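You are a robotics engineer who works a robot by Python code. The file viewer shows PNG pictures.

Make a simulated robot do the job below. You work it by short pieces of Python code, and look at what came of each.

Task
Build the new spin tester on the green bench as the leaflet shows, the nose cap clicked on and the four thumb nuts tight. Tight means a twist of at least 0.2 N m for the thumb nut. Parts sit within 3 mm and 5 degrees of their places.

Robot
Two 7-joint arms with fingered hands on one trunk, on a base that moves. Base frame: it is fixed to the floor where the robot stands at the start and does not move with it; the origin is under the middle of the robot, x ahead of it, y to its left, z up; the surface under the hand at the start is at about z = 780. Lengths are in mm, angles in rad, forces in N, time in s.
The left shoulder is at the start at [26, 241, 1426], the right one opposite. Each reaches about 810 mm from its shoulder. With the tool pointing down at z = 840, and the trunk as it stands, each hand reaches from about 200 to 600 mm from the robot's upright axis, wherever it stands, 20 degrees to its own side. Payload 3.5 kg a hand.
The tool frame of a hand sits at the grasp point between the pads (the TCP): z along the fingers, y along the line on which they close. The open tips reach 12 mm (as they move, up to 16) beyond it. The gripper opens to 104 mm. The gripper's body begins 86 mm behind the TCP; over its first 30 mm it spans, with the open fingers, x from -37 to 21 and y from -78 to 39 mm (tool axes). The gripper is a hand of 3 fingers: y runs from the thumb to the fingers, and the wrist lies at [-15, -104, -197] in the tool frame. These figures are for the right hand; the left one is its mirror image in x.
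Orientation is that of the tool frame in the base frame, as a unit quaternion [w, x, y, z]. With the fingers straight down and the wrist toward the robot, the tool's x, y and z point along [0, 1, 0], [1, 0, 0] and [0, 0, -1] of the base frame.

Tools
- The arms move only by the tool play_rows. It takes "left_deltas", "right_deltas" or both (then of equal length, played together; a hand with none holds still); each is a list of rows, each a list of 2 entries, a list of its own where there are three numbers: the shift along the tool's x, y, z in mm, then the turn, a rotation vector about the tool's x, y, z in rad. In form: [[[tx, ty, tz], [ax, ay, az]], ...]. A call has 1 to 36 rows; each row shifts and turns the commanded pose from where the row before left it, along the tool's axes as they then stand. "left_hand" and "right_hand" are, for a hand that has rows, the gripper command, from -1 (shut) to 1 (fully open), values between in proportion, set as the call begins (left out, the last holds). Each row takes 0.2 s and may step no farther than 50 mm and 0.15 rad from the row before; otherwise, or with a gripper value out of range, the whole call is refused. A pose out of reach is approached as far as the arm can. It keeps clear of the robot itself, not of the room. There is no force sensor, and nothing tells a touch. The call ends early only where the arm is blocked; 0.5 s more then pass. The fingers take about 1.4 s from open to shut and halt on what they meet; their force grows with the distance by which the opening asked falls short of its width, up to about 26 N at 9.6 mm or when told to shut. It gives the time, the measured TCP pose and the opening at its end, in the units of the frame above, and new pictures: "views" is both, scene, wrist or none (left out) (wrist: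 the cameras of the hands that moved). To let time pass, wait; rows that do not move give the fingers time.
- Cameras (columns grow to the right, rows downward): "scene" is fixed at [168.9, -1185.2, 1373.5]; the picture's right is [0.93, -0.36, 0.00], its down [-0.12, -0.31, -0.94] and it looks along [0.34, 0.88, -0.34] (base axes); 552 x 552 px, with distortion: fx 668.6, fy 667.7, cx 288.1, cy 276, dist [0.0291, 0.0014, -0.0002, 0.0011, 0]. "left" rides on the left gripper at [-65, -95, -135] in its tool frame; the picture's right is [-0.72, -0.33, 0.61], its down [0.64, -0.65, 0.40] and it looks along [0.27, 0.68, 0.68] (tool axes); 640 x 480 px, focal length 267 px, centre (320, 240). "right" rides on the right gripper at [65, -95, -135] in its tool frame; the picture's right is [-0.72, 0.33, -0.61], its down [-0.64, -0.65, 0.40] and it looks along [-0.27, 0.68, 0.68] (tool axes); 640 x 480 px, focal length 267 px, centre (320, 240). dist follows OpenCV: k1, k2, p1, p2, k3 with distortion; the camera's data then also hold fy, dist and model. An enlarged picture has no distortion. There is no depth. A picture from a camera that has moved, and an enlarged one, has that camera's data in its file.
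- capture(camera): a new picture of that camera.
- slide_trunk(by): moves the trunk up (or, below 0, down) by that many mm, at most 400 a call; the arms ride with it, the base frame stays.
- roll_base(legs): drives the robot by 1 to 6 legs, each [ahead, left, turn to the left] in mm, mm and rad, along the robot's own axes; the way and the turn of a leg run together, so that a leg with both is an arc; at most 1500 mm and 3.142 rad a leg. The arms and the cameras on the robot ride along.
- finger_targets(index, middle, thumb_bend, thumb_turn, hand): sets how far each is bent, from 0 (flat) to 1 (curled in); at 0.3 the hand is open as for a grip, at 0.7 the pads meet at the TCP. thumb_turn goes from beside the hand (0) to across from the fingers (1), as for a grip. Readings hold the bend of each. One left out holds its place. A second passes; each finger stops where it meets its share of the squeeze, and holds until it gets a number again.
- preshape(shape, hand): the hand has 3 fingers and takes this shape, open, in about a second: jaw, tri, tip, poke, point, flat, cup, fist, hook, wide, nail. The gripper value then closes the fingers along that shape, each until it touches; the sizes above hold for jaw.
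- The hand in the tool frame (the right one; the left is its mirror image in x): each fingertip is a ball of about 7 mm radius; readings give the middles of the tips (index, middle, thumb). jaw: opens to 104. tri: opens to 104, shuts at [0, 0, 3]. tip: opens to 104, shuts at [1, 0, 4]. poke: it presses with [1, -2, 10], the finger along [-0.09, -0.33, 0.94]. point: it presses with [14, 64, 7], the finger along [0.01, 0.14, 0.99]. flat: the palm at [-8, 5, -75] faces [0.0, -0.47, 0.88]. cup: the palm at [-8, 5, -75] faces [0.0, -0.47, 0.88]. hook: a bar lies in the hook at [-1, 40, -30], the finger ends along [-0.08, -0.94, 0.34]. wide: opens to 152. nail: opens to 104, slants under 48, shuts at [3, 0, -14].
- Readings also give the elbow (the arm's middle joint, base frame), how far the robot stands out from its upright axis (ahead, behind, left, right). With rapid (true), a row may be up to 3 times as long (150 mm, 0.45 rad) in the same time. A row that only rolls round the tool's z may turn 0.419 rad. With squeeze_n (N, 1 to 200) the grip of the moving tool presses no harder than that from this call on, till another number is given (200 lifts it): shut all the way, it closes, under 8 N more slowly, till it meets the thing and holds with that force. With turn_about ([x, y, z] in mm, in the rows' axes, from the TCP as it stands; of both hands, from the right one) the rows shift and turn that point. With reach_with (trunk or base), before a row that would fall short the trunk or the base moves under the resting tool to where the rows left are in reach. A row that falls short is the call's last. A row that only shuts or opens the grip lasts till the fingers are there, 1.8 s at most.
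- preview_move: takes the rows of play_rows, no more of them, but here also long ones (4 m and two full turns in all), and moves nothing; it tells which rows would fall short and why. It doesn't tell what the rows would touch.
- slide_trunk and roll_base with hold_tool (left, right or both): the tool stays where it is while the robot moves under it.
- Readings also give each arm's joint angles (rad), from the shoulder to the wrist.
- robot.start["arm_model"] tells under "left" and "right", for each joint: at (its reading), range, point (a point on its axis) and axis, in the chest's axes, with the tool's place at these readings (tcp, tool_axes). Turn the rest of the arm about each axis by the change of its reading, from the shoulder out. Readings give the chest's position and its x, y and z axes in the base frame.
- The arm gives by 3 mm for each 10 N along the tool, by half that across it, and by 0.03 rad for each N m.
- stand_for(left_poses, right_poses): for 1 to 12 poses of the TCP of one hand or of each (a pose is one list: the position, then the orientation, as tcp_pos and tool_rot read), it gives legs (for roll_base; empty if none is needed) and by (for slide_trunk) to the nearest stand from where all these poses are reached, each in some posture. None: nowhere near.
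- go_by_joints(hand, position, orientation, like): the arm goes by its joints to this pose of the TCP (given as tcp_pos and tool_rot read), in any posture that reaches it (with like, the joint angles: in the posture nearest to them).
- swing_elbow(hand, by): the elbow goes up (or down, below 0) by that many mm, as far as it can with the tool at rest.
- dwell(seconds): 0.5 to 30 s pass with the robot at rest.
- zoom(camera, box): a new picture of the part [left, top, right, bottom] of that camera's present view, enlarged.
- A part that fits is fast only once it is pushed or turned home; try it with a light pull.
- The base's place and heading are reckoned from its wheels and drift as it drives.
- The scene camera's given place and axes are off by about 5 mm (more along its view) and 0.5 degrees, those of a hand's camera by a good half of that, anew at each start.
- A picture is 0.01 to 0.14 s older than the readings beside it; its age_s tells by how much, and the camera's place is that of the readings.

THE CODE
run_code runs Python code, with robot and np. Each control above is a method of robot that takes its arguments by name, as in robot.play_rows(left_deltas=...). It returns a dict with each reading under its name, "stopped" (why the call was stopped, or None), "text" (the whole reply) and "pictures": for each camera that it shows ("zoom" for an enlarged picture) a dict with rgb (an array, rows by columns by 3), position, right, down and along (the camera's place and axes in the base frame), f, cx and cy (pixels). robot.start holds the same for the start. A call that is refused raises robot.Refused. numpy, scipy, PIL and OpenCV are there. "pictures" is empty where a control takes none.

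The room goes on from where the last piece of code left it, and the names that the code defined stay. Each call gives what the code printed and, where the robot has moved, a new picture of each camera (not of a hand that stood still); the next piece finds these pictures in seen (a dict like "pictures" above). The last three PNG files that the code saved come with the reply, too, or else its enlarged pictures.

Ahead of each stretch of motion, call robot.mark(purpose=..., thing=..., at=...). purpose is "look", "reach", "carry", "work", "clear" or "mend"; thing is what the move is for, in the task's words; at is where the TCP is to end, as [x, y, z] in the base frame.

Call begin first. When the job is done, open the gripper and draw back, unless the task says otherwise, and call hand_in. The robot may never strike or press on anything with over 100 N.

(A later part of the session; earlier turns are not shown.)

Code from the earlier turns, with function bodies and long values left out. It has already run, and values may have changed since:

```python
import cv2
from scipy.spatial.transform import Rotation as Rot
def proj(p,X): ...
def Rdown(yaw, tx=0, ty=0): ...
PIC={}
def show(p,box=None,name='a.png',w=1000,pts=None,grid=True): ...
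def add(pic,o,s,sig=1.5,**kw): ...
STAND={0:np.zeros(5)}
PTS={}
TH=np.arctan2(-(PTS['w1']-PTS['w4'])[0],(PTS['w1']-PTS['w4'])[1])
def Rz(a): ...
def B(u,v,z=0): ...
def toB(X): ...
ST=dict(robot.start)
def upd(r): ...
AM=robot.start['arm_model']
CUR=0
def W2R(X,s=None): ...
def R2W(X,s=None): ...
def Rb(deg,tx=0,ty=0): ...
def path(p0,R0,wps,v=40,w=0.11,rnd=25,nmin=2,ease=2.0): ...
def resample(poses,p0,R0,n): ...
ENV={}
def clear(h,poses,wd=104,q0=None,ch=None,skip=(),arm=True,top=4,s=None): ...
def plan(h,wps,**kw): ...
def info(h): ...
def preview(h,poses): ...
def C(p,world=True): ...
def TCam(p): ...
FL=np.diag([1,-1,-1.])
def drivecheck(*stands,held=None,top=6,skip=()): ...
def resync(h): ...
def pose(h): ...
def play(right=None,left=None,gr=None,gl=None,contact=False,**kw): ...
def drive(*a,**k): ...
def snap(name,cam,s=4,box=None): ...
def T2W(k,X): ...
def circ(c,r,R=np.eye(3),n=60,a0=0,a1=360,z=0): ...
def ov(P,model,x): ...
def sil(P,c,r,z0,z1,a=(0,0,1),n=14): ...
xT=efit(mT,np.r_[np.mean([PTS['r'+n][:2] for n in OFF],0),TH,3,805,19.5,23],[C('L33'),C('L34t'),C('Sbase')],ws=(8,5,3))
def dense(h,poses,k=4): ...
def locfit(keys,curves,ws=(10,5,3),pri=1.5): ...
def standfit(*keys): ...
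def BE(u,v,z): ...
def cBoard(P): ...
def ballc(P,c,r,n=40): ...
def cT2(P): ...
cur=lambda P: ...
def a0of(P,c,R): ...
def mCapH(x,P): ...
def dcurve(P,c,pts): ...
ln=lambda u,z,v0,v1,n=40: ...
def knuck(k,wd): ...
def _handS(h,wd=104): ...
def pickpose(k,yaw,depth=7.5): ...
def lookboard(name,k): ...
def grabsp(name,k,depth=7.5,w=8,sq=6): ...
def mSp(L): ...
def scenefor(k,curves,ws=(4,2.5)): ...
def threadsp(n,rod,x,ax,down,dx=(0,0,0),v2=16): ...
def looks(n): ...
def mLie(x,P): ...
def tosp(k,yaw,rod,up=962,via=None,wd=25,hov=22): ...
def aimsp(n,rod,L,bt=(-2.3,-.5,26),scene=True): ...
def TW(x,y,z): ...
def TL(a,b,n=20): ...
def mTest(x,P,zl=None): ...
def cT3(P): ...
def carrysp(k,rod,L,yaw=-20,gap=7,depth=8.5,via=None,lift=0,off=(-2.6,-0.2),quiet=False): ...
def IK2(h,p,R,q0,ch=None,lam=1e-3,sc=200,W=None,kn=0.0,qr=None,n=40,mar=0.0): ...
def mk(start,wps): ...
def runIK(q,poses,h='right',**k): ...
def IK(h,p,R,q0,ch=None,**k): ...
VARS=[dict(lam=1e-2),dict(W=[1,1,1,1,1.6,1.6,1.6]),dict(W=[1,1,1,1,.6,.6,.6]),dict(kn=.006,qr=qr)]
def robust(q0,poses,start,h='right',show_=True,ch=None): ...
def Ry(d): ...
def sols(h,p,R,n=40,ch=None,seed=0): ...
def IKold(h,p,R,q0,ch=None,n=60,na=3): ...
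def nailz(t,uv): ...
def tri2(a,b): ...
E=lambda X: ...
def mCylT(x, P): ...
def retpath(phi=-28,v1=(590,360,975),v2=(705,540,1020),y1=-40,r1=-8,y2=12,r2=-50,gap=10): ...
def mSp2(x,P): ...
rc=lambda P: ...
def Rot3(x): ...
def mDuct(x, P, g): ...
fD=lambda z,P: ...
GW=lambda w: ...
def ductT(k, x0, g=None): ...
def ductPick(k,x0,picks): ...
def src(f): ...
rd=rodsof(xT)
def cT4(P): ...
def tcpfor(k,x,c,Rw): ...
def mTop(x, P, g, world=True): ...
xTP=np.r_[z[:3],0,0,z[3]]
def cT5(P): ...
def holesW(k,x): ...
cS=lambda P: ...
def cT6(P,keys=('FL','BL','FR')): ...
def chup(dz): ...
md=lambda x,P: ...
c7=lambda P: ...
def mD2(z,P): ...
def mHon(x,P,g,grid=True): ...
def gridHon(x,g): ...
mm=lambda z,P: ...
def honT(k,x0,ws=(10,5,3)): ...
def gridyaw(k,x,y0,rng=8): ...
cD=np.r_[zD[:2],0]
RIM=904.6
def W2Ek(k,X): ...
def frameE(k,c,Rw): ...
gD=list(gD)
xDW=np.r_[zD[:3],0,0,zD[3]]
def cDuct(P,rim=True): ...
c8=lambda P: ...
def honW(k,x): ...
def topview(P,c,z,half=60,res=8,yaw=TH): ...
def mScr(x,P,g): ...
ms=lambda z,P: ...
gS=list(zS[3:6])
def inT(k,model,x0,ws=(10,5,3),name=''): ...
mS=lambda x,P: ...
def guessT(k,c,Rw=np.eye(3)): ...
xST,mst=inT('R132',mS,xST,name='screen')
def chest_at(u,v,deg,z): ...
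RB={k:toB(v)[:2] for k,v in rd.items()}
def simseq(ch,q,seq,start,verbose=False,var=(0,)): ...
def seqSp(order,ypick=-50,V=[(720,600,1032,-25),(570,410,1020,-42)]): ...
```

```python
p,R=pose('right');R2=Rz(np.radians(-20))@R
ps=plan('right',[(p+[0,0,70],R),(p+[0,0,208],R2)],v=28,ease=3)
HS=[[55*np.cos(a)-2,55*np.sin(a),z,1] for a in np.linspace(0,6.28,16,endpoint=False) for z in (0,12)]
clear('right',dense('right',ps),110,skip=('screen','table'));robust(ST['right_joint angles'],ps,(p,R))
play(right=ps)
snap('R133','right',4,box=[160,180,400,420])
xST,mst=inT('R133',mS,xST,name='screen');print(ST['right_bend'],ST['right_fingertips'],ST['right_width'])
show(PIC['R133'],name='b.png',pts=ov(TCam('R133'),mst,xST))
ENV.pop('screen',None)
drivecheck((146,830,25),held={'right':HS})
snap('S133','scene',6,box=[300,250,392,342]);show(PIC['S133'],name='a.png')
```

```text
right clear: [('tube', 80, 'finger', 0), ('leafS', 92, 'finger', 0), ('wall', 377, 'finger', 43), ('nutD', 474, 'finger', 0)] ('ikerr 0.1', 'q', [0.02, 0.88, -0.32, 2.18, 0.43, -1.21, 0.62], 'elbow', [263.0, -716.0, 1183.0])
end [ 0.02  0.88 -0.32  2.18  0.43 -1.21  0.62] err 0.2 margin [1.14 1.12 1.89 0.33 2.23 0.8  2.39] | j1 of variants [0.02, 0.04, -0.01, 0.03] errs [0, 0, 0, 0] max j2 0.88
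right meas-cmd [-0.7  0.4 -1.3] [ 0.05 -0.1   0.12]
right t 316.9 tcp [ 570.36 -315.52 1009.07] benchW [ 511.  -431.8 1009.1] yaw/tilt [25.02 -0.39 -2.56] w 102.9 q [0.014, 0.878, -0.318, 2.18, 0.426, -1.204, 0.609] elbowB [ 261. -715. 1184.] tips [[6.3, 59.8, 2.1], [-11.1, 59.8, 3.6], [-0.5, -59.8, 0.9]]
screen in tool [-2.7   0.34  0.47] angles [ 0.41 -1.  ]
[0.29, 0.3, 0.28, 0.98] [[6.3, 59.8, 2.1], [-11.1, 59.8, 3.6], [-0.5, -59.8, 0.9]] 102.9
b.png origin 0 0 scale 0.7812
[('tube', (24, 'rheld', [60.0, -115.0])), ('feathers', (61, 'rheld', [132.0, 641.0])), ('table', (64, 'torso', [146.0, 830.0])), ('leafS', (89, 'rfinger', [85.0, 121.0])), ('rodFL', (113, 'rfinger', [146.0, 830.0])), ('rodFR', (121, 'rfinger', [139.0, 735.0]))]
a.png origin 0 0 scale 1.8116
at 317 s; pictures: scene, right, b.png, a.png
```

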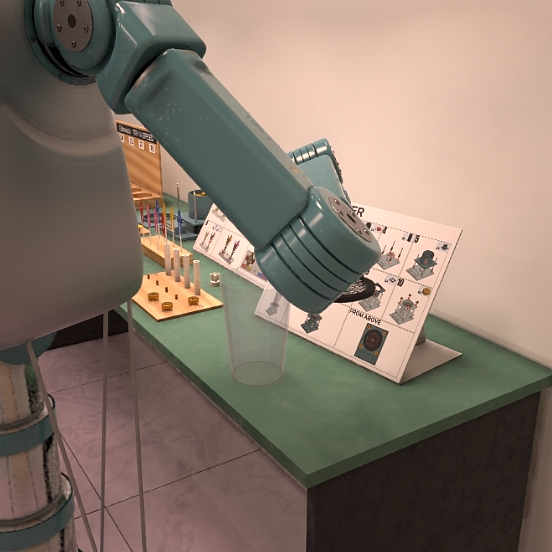

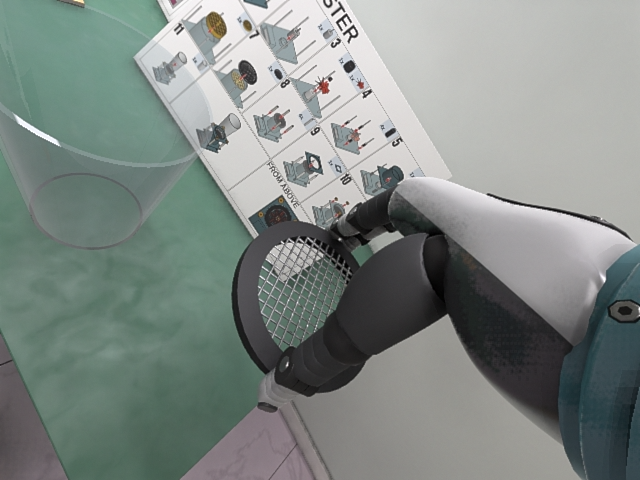

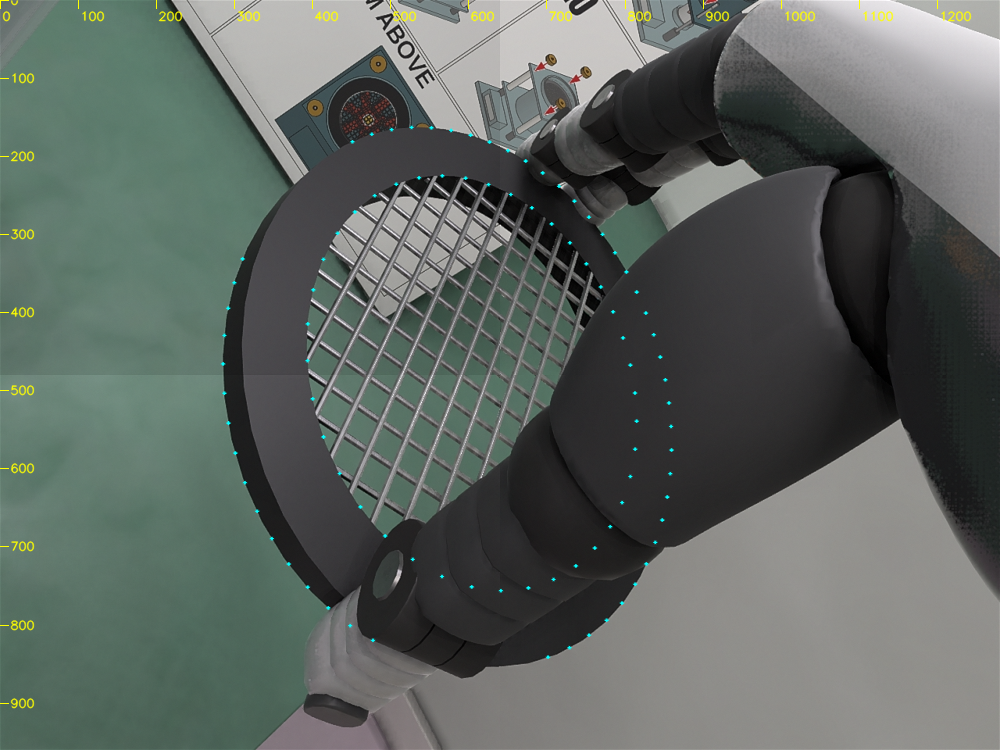

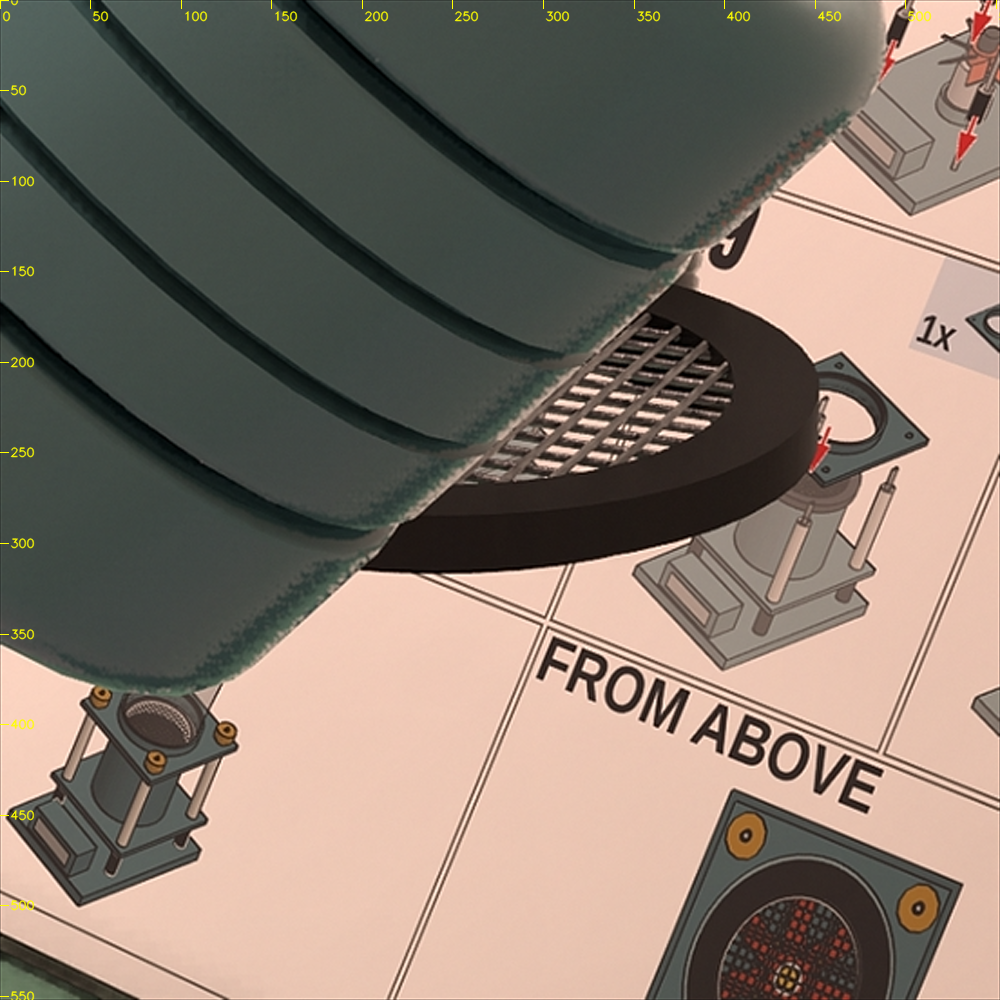

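```python
r=drive((146,830,25))
info('right')
snap('R134','right',4)
xST,mst=inT('R134',mS,xST,name='screen');print(ST['right_bend'],ST['right_fingertips'],ST['right_width'])
PTS['tpFR']=xTP[:3]+Rz(xTP[5])@[-60,-60,0]
for n,hh in dict(tpFL=(-60,60),tpBL=(60,60),tpBR=(60,-60)).items():PTS[n]=xTP[:3]+Rz(xTP[5])@np.r_[hh,0]
Pn=['tpFL','tpBL','tpBR','tpFR','rFL','rBL','rFR','rBR','pegY']
P=C('R134');show(P,name='b.png',pts=[proj(P,np.array([PTS[n] for n in Pn]))],w=1400)
print({n:(proj(P,PTS[n])*1400/2560).round() for n in Pn})
```

```text
legs [[552.27, 995.5, 0.05]] at [-41.9, 838.5, 0.628] [141.56 827.52   0.  ] stand 7 chest [-30.5, 848.8, 1382.7] [481.0, 240.0, 579.0, 544.0]
right t 323.1 tcp [ 452.22  829.91 1008.97] benchW [ 613.5  715.2 1009. ] yaw/tilt [27.77 -0.34 -2.56] w 104.3 q [0.014, 0.876, -0.319, 2.18, 0.424, -1.206, 0.609] elbowB [ 379.  423. 1180.] tips [[6.3, 59.8, 2.1], [-11.1, 59.8, 3.6], [0.6, -60.1, 1.5]]
screen in tool [-2.28  0.7   0.22] angles [ 0.02 -1.57]
[0.3, 0.3, 0.3, 0.97] [[6.3, 59.8, 2.1], [-11.1, 59.8, 3.6], [0.6, -60.1, 1.5]] 104.3
b.png origin 0 0 scale 0.5469
{'tpFL': array([431., 381.]), 'tpBL': array([567., 374.]), 'tpBR': array([627., 499.]), 'tpFR': array([501., 535.]), 'rFL': array([770., 527.]), 'rBL': array([856., 489.]), 'rFR': array([863., 712.]), 'rBR': array([931., 634.]), 'pegY': array([462., 627.])}
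at 323 s; pictures: scene, right, left, b.png
```

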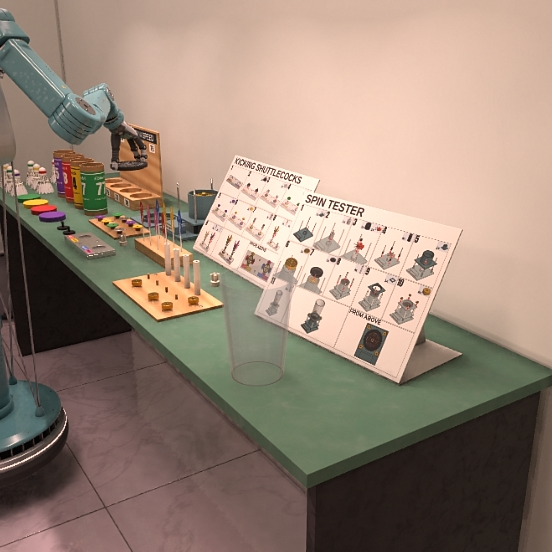

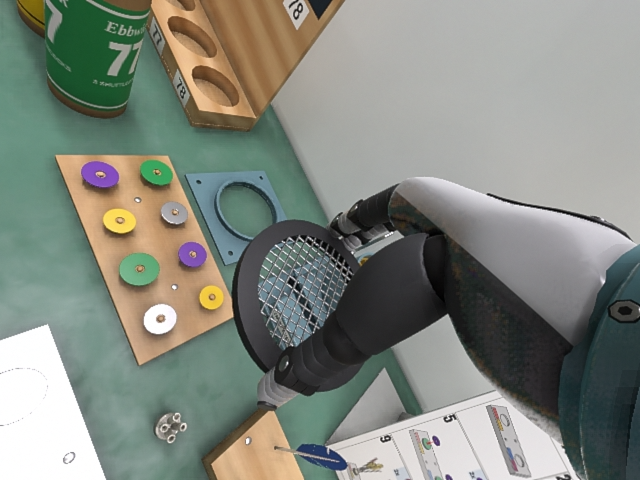

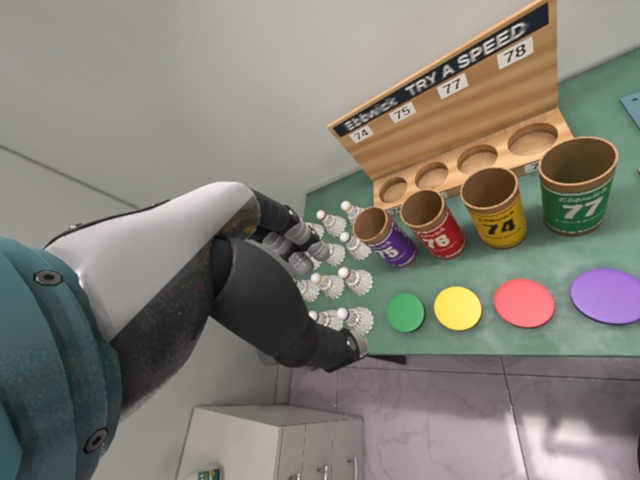

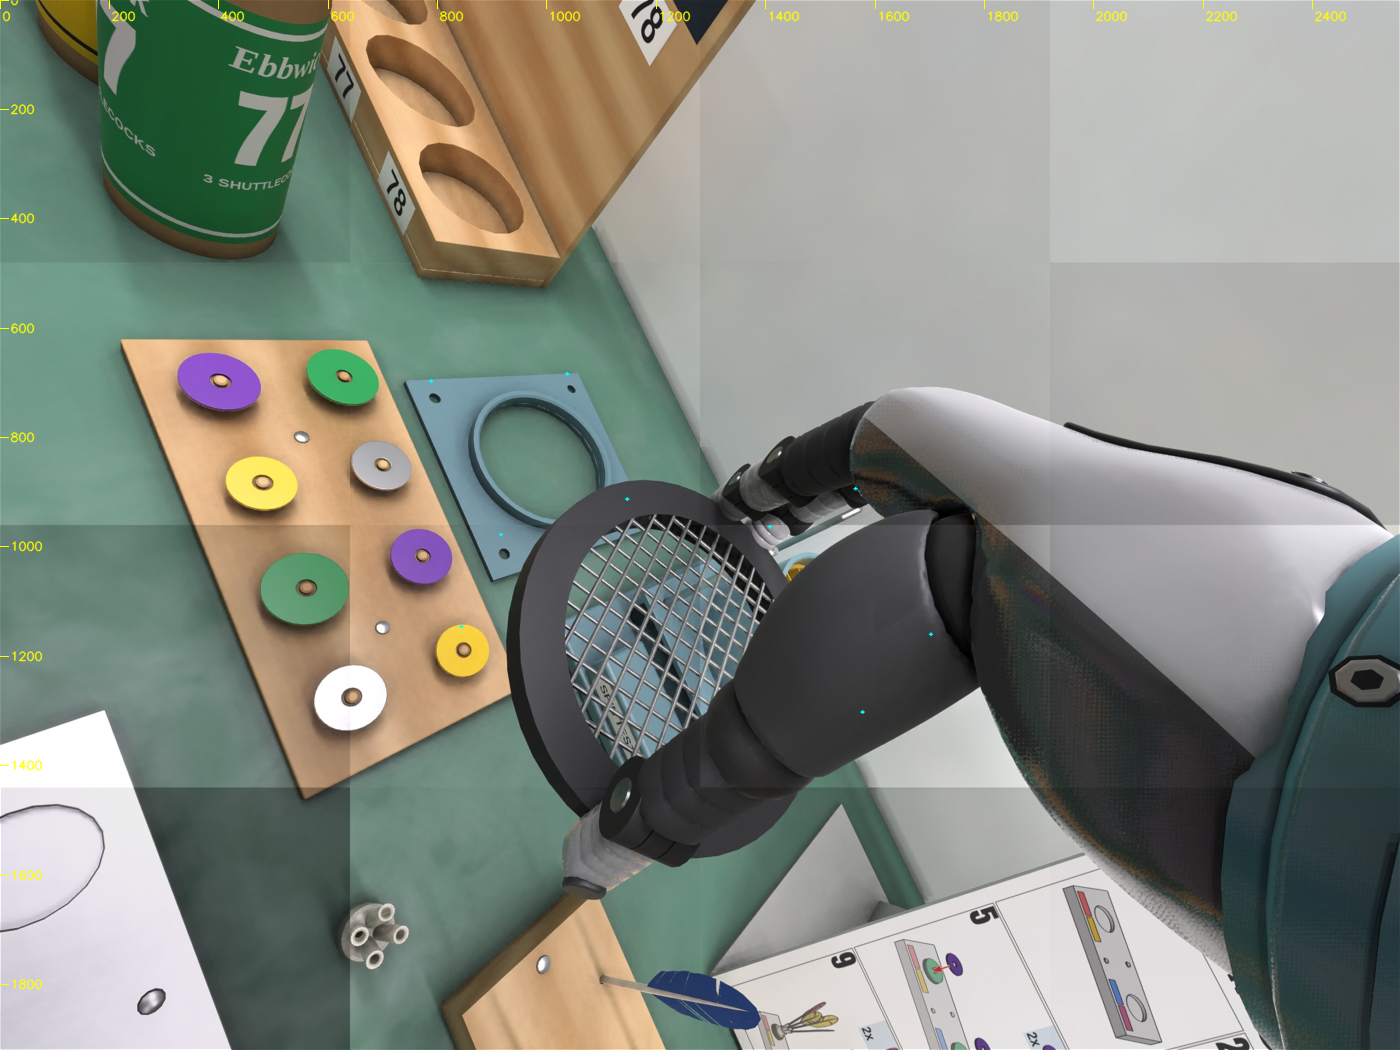

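```python
add('R134',(0,0),1400/2560,tpFL=(434.5,398),tpBL=(571,388.5),tpFR=(504,553),pegY=(463.5,650),fscr1=(543,964))
standfit('R134')
P=C('R134')
def meshyaw(k,x,y0,rng=15):
    T=TCam(k);R_=FL@Rot3(np.r_[x[3:5],0]);c=FL@x[:3];g=np.arange(-30,30,.2);U,V=np.meshgrid(g,g,indexing='ij')
    X=np.stack([U.ravel(),V.ravel(),0*U.ravel()-1.5],1)@R_.T+c;q=proj(T,X)-.5
    im=cv2.remap(T['rgb'].astype(np.float32).sum(2),q[:,0].reshape(U.shape).astype(np.float32),q[:,1].reshape(U.shape).astype(np.float32),cv2.INTER_LINEAR)
    w=(np.hypot(U,V)<30)&(U>-5);im=(im-im[w].mean())*w;best=[]
    for a in np.arange(y0-rng,y0+rng,.2):
        for pt in (5.8,5.9,6.0,6.1,6.2):
            s=0
            for b in (a,a+90):s+=abs((im*np.exp(2j*np.pi*(U*np.cos(np.radians(b))+V*np.sin(np.radians(b)))/pt)).sum())
            best.append((s,a,pt))
    return max(best)
print(meshyaw('R133',xST,-85),meshyaw('R131',xST,-85))
```

```text
stand 7 [-7.3 -2. ] 2.0 nz [-0. -0. -0.] res 0.7 robot at [134.  827.2   0. ]
(np.float64(915274.6623413998), np.float64(-88.59999999999984), 6.0) (np.float64(3476170.6792672332), np.float64(-86.79999999999981), 6.0)
at 323 s; pictures: none, as the robot has not moved
```

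```python
xS6=np.r_[xST[:5],np.radians(-87)]
pt,Rt_=tcpfor('R134',xS6,cD+[0,0,RIM+12+13],Rz(xT[2]));print(toB(R2W(pt)),Rot.from_matrix(Rdown(TH).T@Rt_).as_euler('ZXY',degrees=True))
p,R=pose('right')
ps=plan('right',[(pt+[0,0,78],Rt_)],v=34,ease=3);print(len(ps))
Q=robust(ST['right_joint angles'],ps,(p,R));clear('right',ps+[(pt,Rt_)],110,top=5);preview('right',ps)
robot.mark(purpose='carry',thing='screen',at=(pt-[0,0,17]).tolist())
play(right=ps)
snap('R135','right',4);xST,mst=inT('R135',mS,xST,name='screen')
P=C('R135');show(P,name='b.png',pts=[proj(P,c) for c in c8(P)],w=1200)
```

```text
[839.24 680.9  929.8 ] [ 5.47 -0.02 -1.57]
10
end [ 0.62  0.6  -0.35  1.27  0.3  -1.2   0.64] err 0.1 margin [1.16 1.01 2.22 0.33 2.43 0.76 2.36] | j1 of variants [0.62, 0.62, 0.62, 0.62] errs [0, 0, 0, 0] max j2 0.88
right clear: [('duct', 17, 'finger', 10), ('rodBR', 37, 'finger', 10), ('rodFL', 43, 'finger', 10), ('rodBL', 45, 'finger', 10), ('wall', 47, 'finger', 9)] ('ikerr 0.1', 'q', [0.6, 0.52, -0.38, 1.03, 0.24, -0.96, 0.65], 'elbow', [480.0, 570.0, 1173.0])
every row is in reach
right meas-cmd [ 0.7 -0.7 -0.3] [-0.19 -0.08  0.04]
right t 325.4 tcp [ 678.8   823.47 1007.57] benchW [ 839.7  680.2 1007.6] yaw/tilt [-5.44 -0.07 -1.74] w 100.7 q [0.63, 0.595, -0.342, 1.257, 0.29, -1.197, 0.63] elbowB [ 487.  552. 1185.] tips [[6.0, 57.8, 2.8], [-10.8, 58.0, 4.2], [0.2, -60.6, 0.5]]
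screen in tool [-1.54  0.49 -0.86] angles [ 2.32 -1.09]
b.png origin 0 0 scale 0.4688
at 325 s; pictures: scene, right, b.png
```

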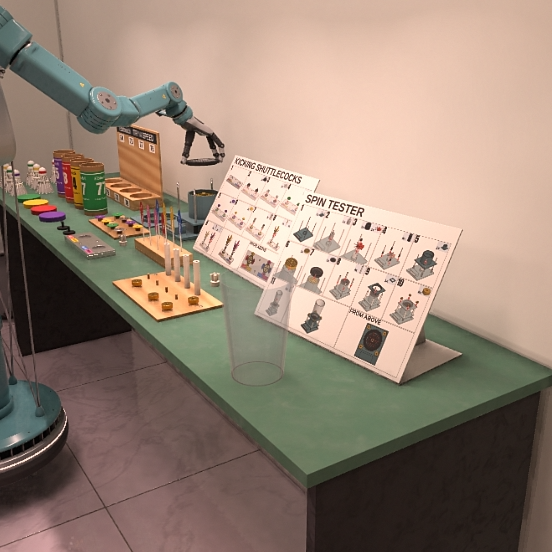

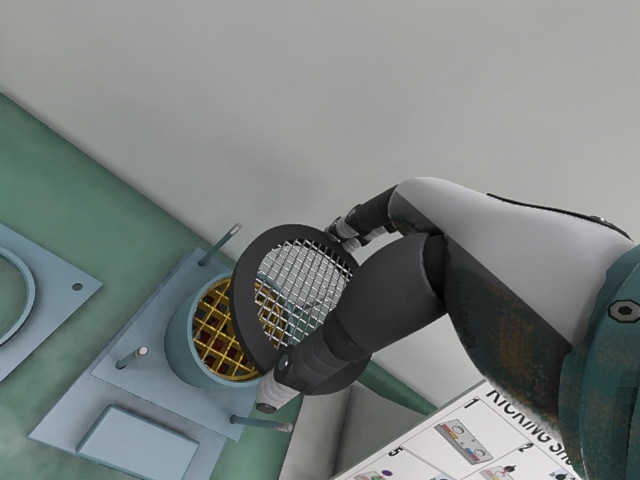

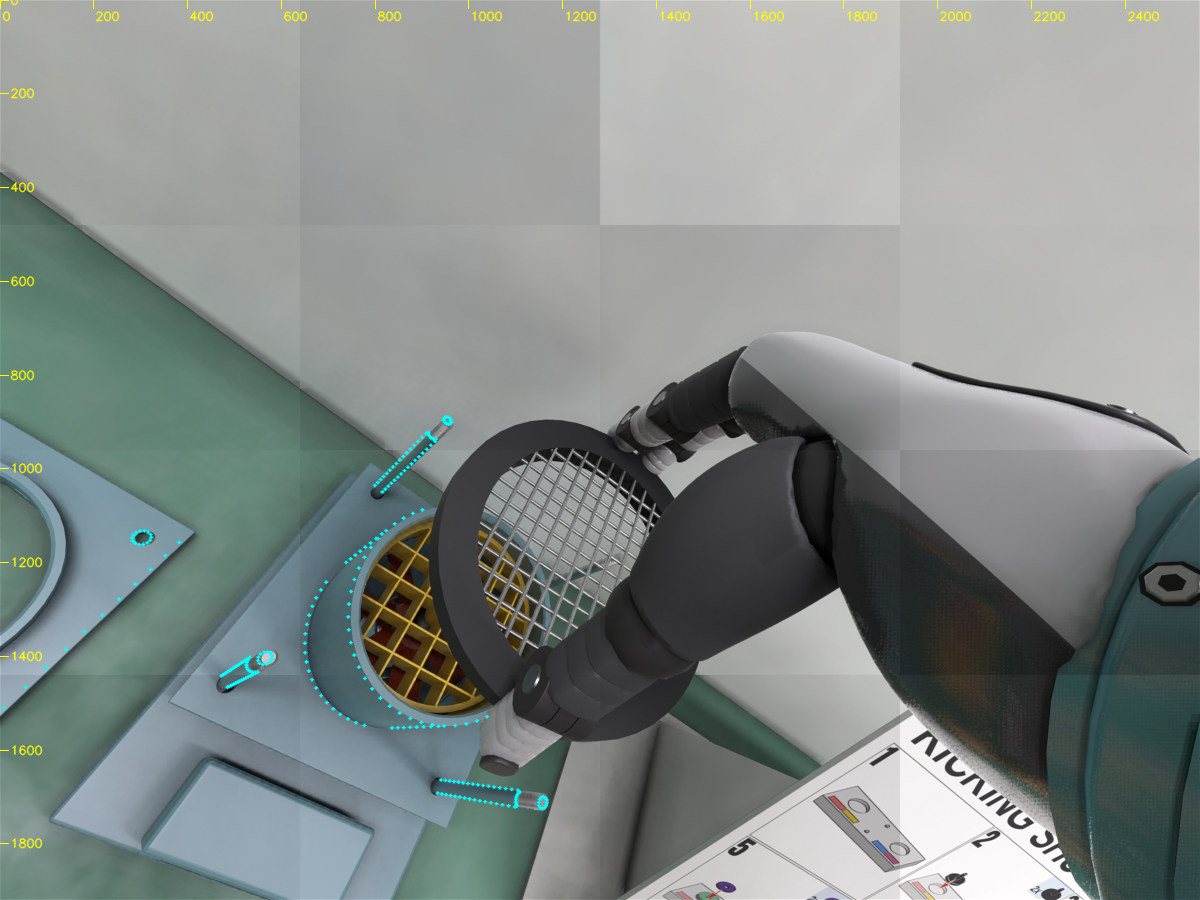

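```python
snap('S135','scene',6,box=[160,120,252,212])
def mS2(x,P):
    R=Rot3(x[3:6]);c=np.array(x[:3]);a0=a0of(P,c,R)
    return mScr(x,P,gS)
for x0 in (xST,np.r_[FL.T@[-2.3,-1,2],np.radians([-1.5,-1])],np.r_[FL.T@[-2.3,-.5,1.5],np.radians([1.5,-1])]):
    x,mst=inT('R135',mS,x0,name='screen',ws=(14,8,4,2.5))
show(PIC['R135'],box=[850,800,1650,1700],name='b.png',pts=ov(TCam('R135'),mst,x),w=1100)
show(PIC['S135'],box=[100,120,420,340],name='a.png',w=1200)
```

```text
screen in tool [-4.06  1.31  1.27] angles [3.13 0.81]
screen in tool [-2.68 -0.71  1.15] angles [0.51 2.69]
screen in tool [-2.68 -0.69  1.17] angles [0.54 2.77]
b.png origin 850 800 scale 1.2222
a.png origin 100 120 scale 3.75
at 325 s; pictures: b.png, a.png
```

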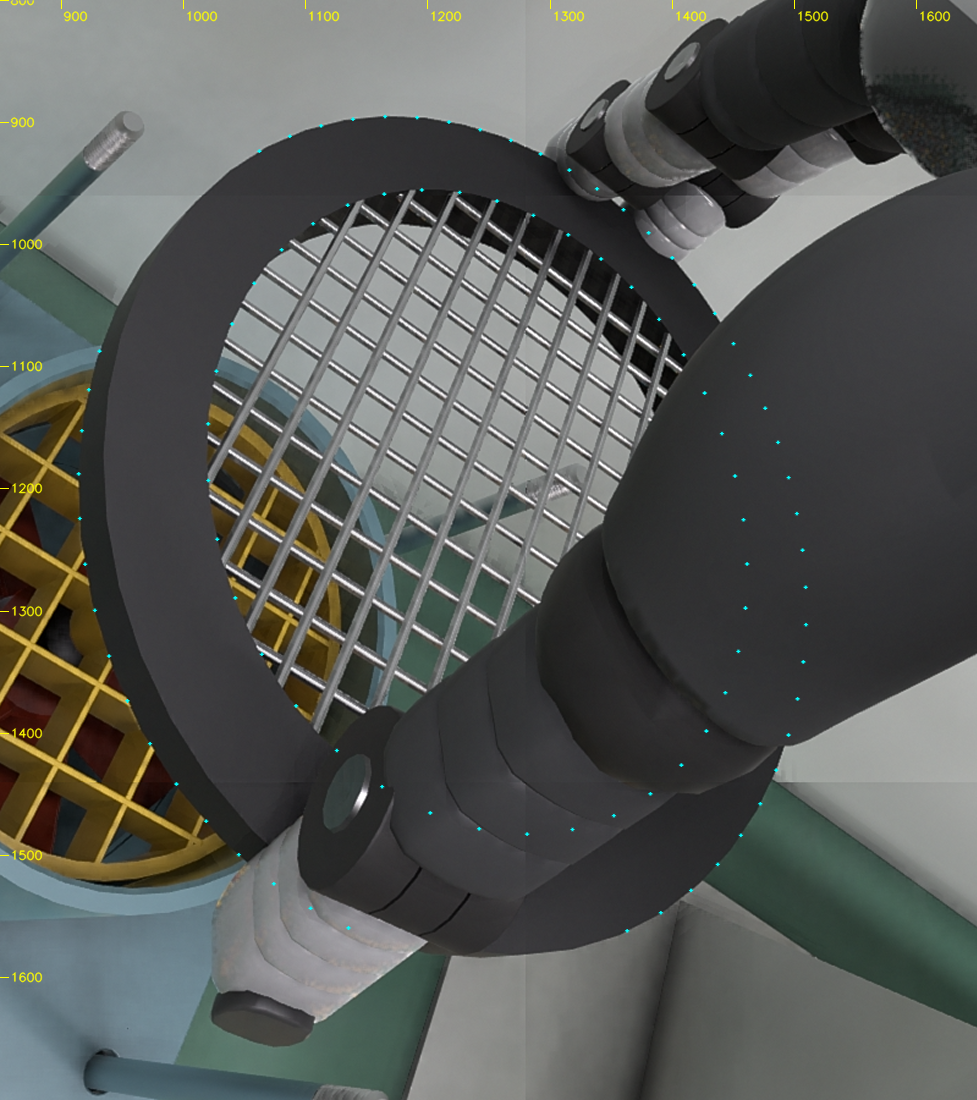

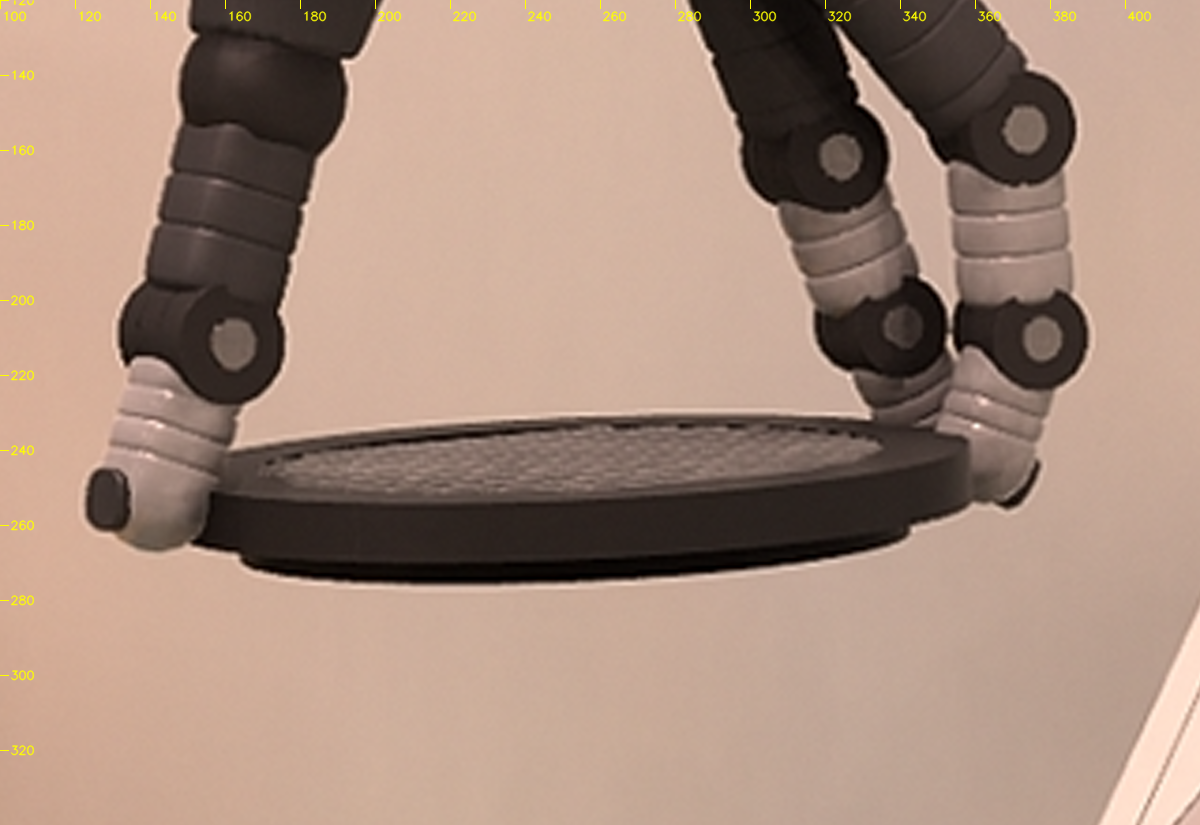

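```python
xST=x
r=upd(robot.slide_trunk(by=-76));resync('right');resync('left');info('right');print(ST['chest position'])
snap('R136','right',4);snap('S136','scene',6,box=[160,150,252,242])
xST,mst=inT('R136',mS,xST,name='screen',ws=(14,8,4,2.5))
c9=lambda P:cT6(P)+cDuct(P,rim=False)
locfit(['R136'],c9,ws=(10,5,2.5))
def partW(k,x,H,ref):
    Rh=Rot3(np.r_[x[3:5],0]);bt=T2W(k,FL@(x[:3]-Rh[:,2]*H));tp=T2W(k,FL@x[:3]);ax=(tp-bt)/H
    print('bottom - ref',toB(bt-ref).round(2),'axis',np.degrees(toB(ax)[:2]).round(2));return bt,tp,ax
bt,tp,ax=partW('R136',xST,12,cD+[0,0,RIM])
S=scenefor('S136',lambda P:cS(P)[:4]+sil(P,xDW[:3],gD[0],10,70,n=12))
Rw=np.stack([np.cross([0,1,0],ax),np.cross(ax,np.cross([0,1,0],ax)),ax],1)
show(S,box=[120,160,400,320],name='a.png',w=1260,pts=[proj(S,circ(tp,54.8,Rw)),proj(S,circ(bt,46,Rw)),proj(S,circ(cD+[0,0,RIM],gD[0]))])
P=C('R136');show(P,box=[300,600,1700,1900],name='b.png',pts=[proj(P,c) for c in c9(P)]+ov(TCam('R136'),mst,xST),w=1100)
```

```text
right t 326.9 tcp [679.04 823.2  931.57] benchW [839.9 679.9 931.6] yaw/tilt [-5.27 -0.19 -1.68] w 102.9 q [0.581, 0.496, -0.141, 1.328, 0.178, -1.251, 0.51] elbowB [ 480.  569. 1089.] tips [[6.0, 57.8, 2.8], [-10.0, 58.0, 4.1], [0.2, -60.6, 0.5]]
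[-22.3, 854.0, 1306.1]
screen in tool [-2.86 -0.81  0.91] angles [1.   4.12]
R136 nz [-1.41  1.21  0.72] [-0.03 -0.1  -0.11] inl 172 / 188
bottom - ref [-2.16 -1.5  15.15] axis [1.05 5.79]
scene shift [-0.01]
a.png origin 120 160 scale 4.5
b.png origin 300 600 scale 0.7857
at 327 s; pictures: scene, right, left, a.png, b.png
```

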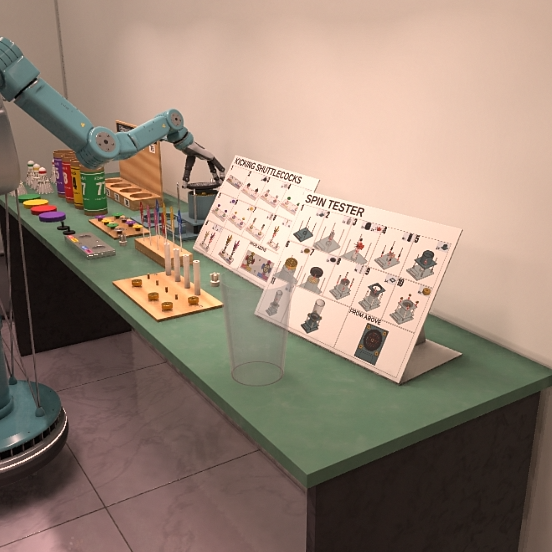

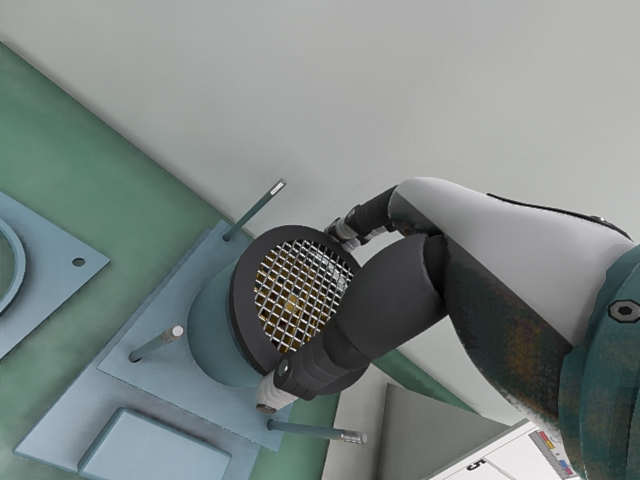

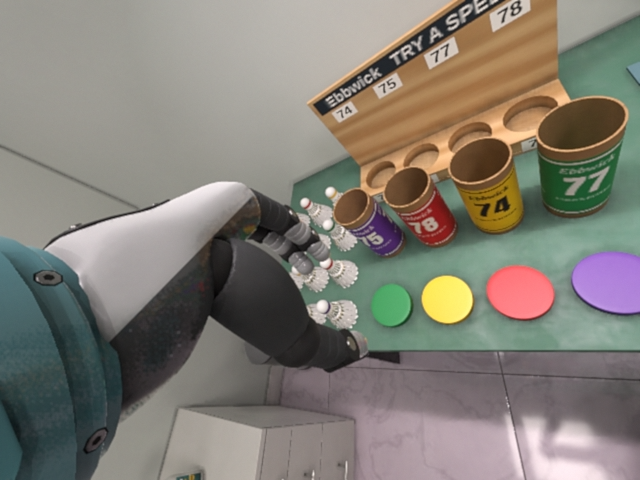

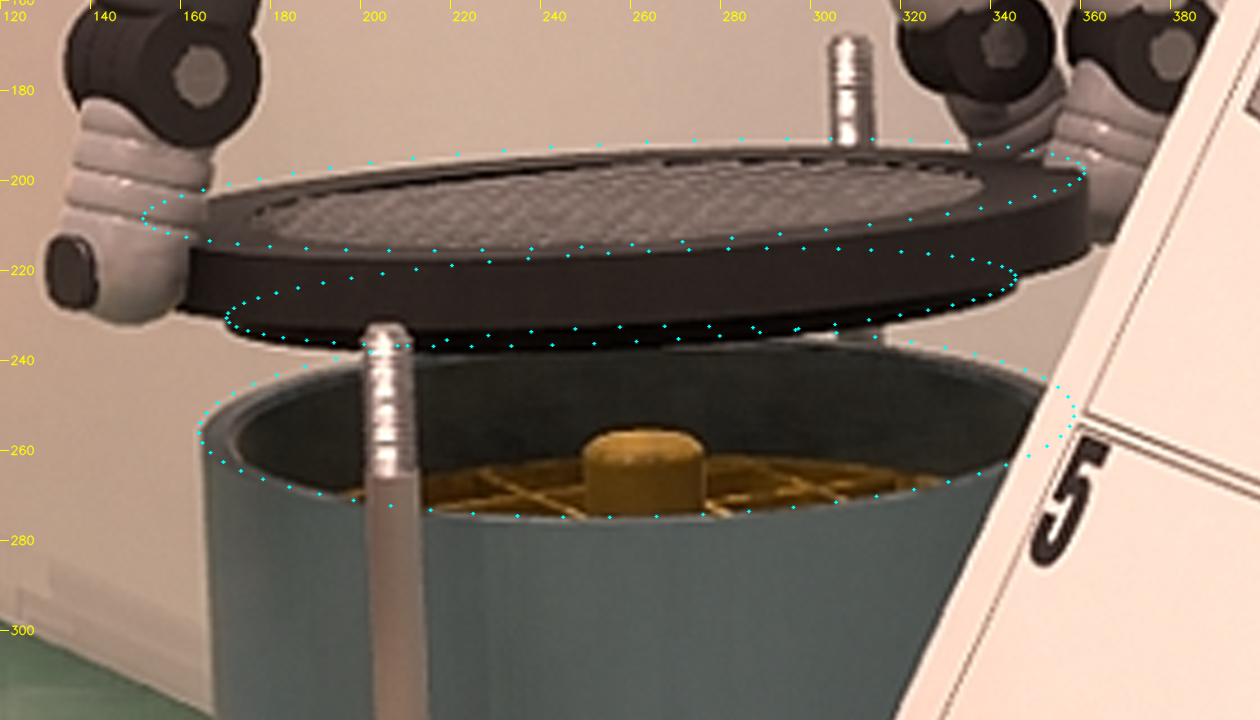

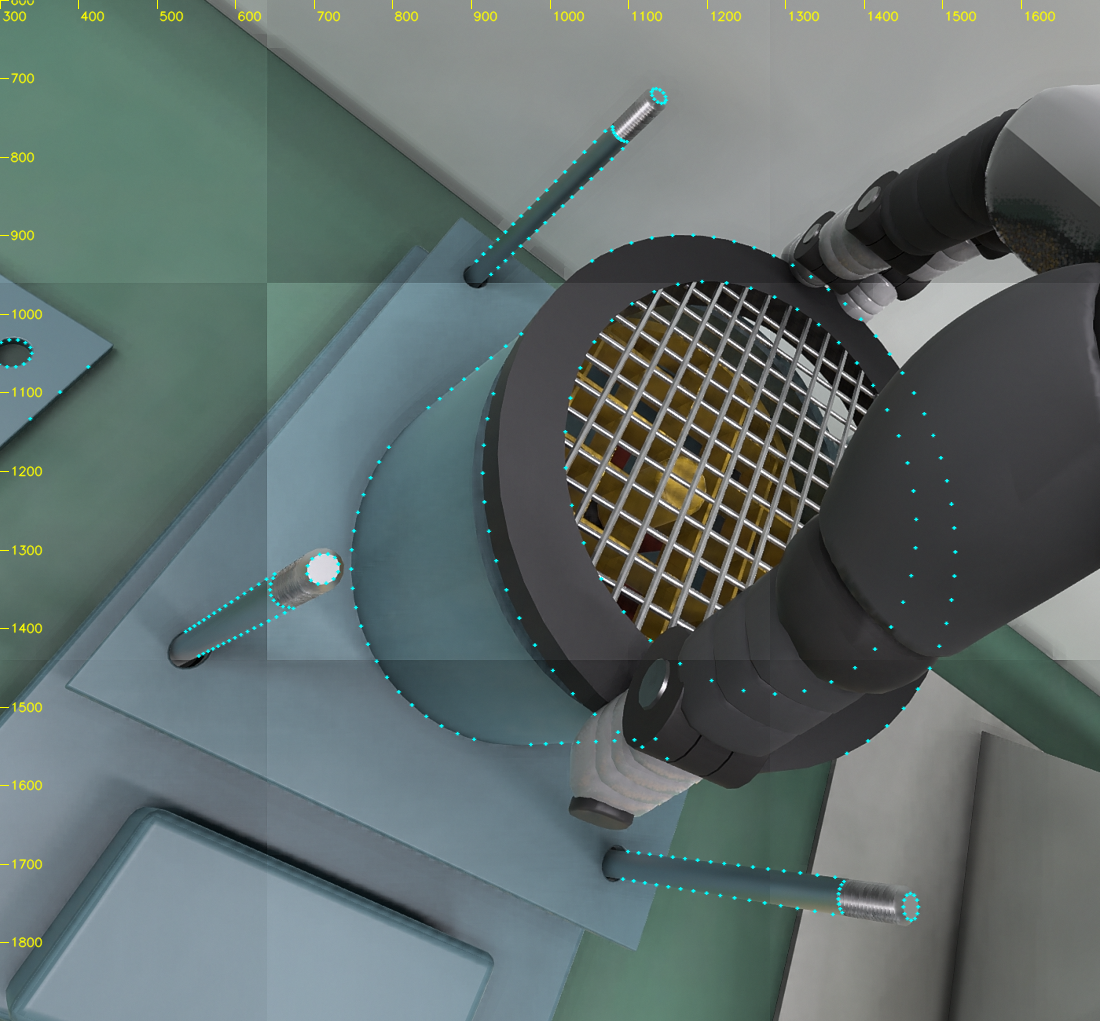

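```python
print(meshyaw('R136',xST,-87,8))
xS6=np.r_[xST[:5],np.radians(meshyaw('R136',xST,-87,8)[1])]
p1,R1=tcpfor('R136',xS6,cD+[0,0,RIM+12+4],Rz(xT[2]));print(p1-pose('right')[0],np.degrees(Rot.from_matrix(pose('right')[1].T@R1).as_rotvec()))
play(right=plan('right',[(p1,R1,5),(p1-[0,0,7.8],R1,4)],w=0.04,rnd=1,ease=1),contact=False)
snap('R137','right',4);snap('S137','scene',6,box=[160,150,252,242])
xST,mst=inT('R137',mS,xST,name='screen',ws=(14,8,4,2.5))
locfit(['R137'],c9,ws=(10,5,2.5));bt,tp,ax=partW('R137',xST,12,cD+[0,0,RIM])
S=C('S137');show(S,box=[120,160,400,320],name='a.png',w=1260)
P=C('R137');show(P,box=[300,600,1700,1900],name='b.png',pts=[proj(P,c) for c in c9(P)]+ov(TCam('R137'),mst,xST),w=1100)
```

```text
(np.float64(4005614.1338147055), np.float64(-86.79999999999988), 6.0)
[  1.85   0.54 -10.79] [-0.72  5.85  0.31]
right meas-cmd [-0.5  0.6 -0.3] [ 0.18 -0.12 -0.11]
right t 328.4 tcp [680.62 824.1  912.79] benchW [841.6 680.5 912.8] yaw/tilt [-5.66 -0.98  4.26] w 102.6 q [0.531, 0.492, -0.086, 1.299, 0.246, -1.134, 0.506] elbowB [ 471.  566. 1080.] tips [[6.0, 57.8, 2.8], [-11.0, 57.8, 4.0], [0.2, -60.6, 0.5]]
screen in tool [-2.97 -0.8   0.8 ] angles [0.98 4.6 ]
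R137 nz [-1.2   1.03  1.1 ] [-0.04 -0.12 -0.12] inl 158 / 177
bottom - ref [ 0.01 -0.04 -3.51] axis [-0.08  0.4 ]
a.png origin 120 160 scale 4.5
b.png origin 300 600 scale 0.7857
at 328 s; pictures: scene, right, a.png, b.png
```

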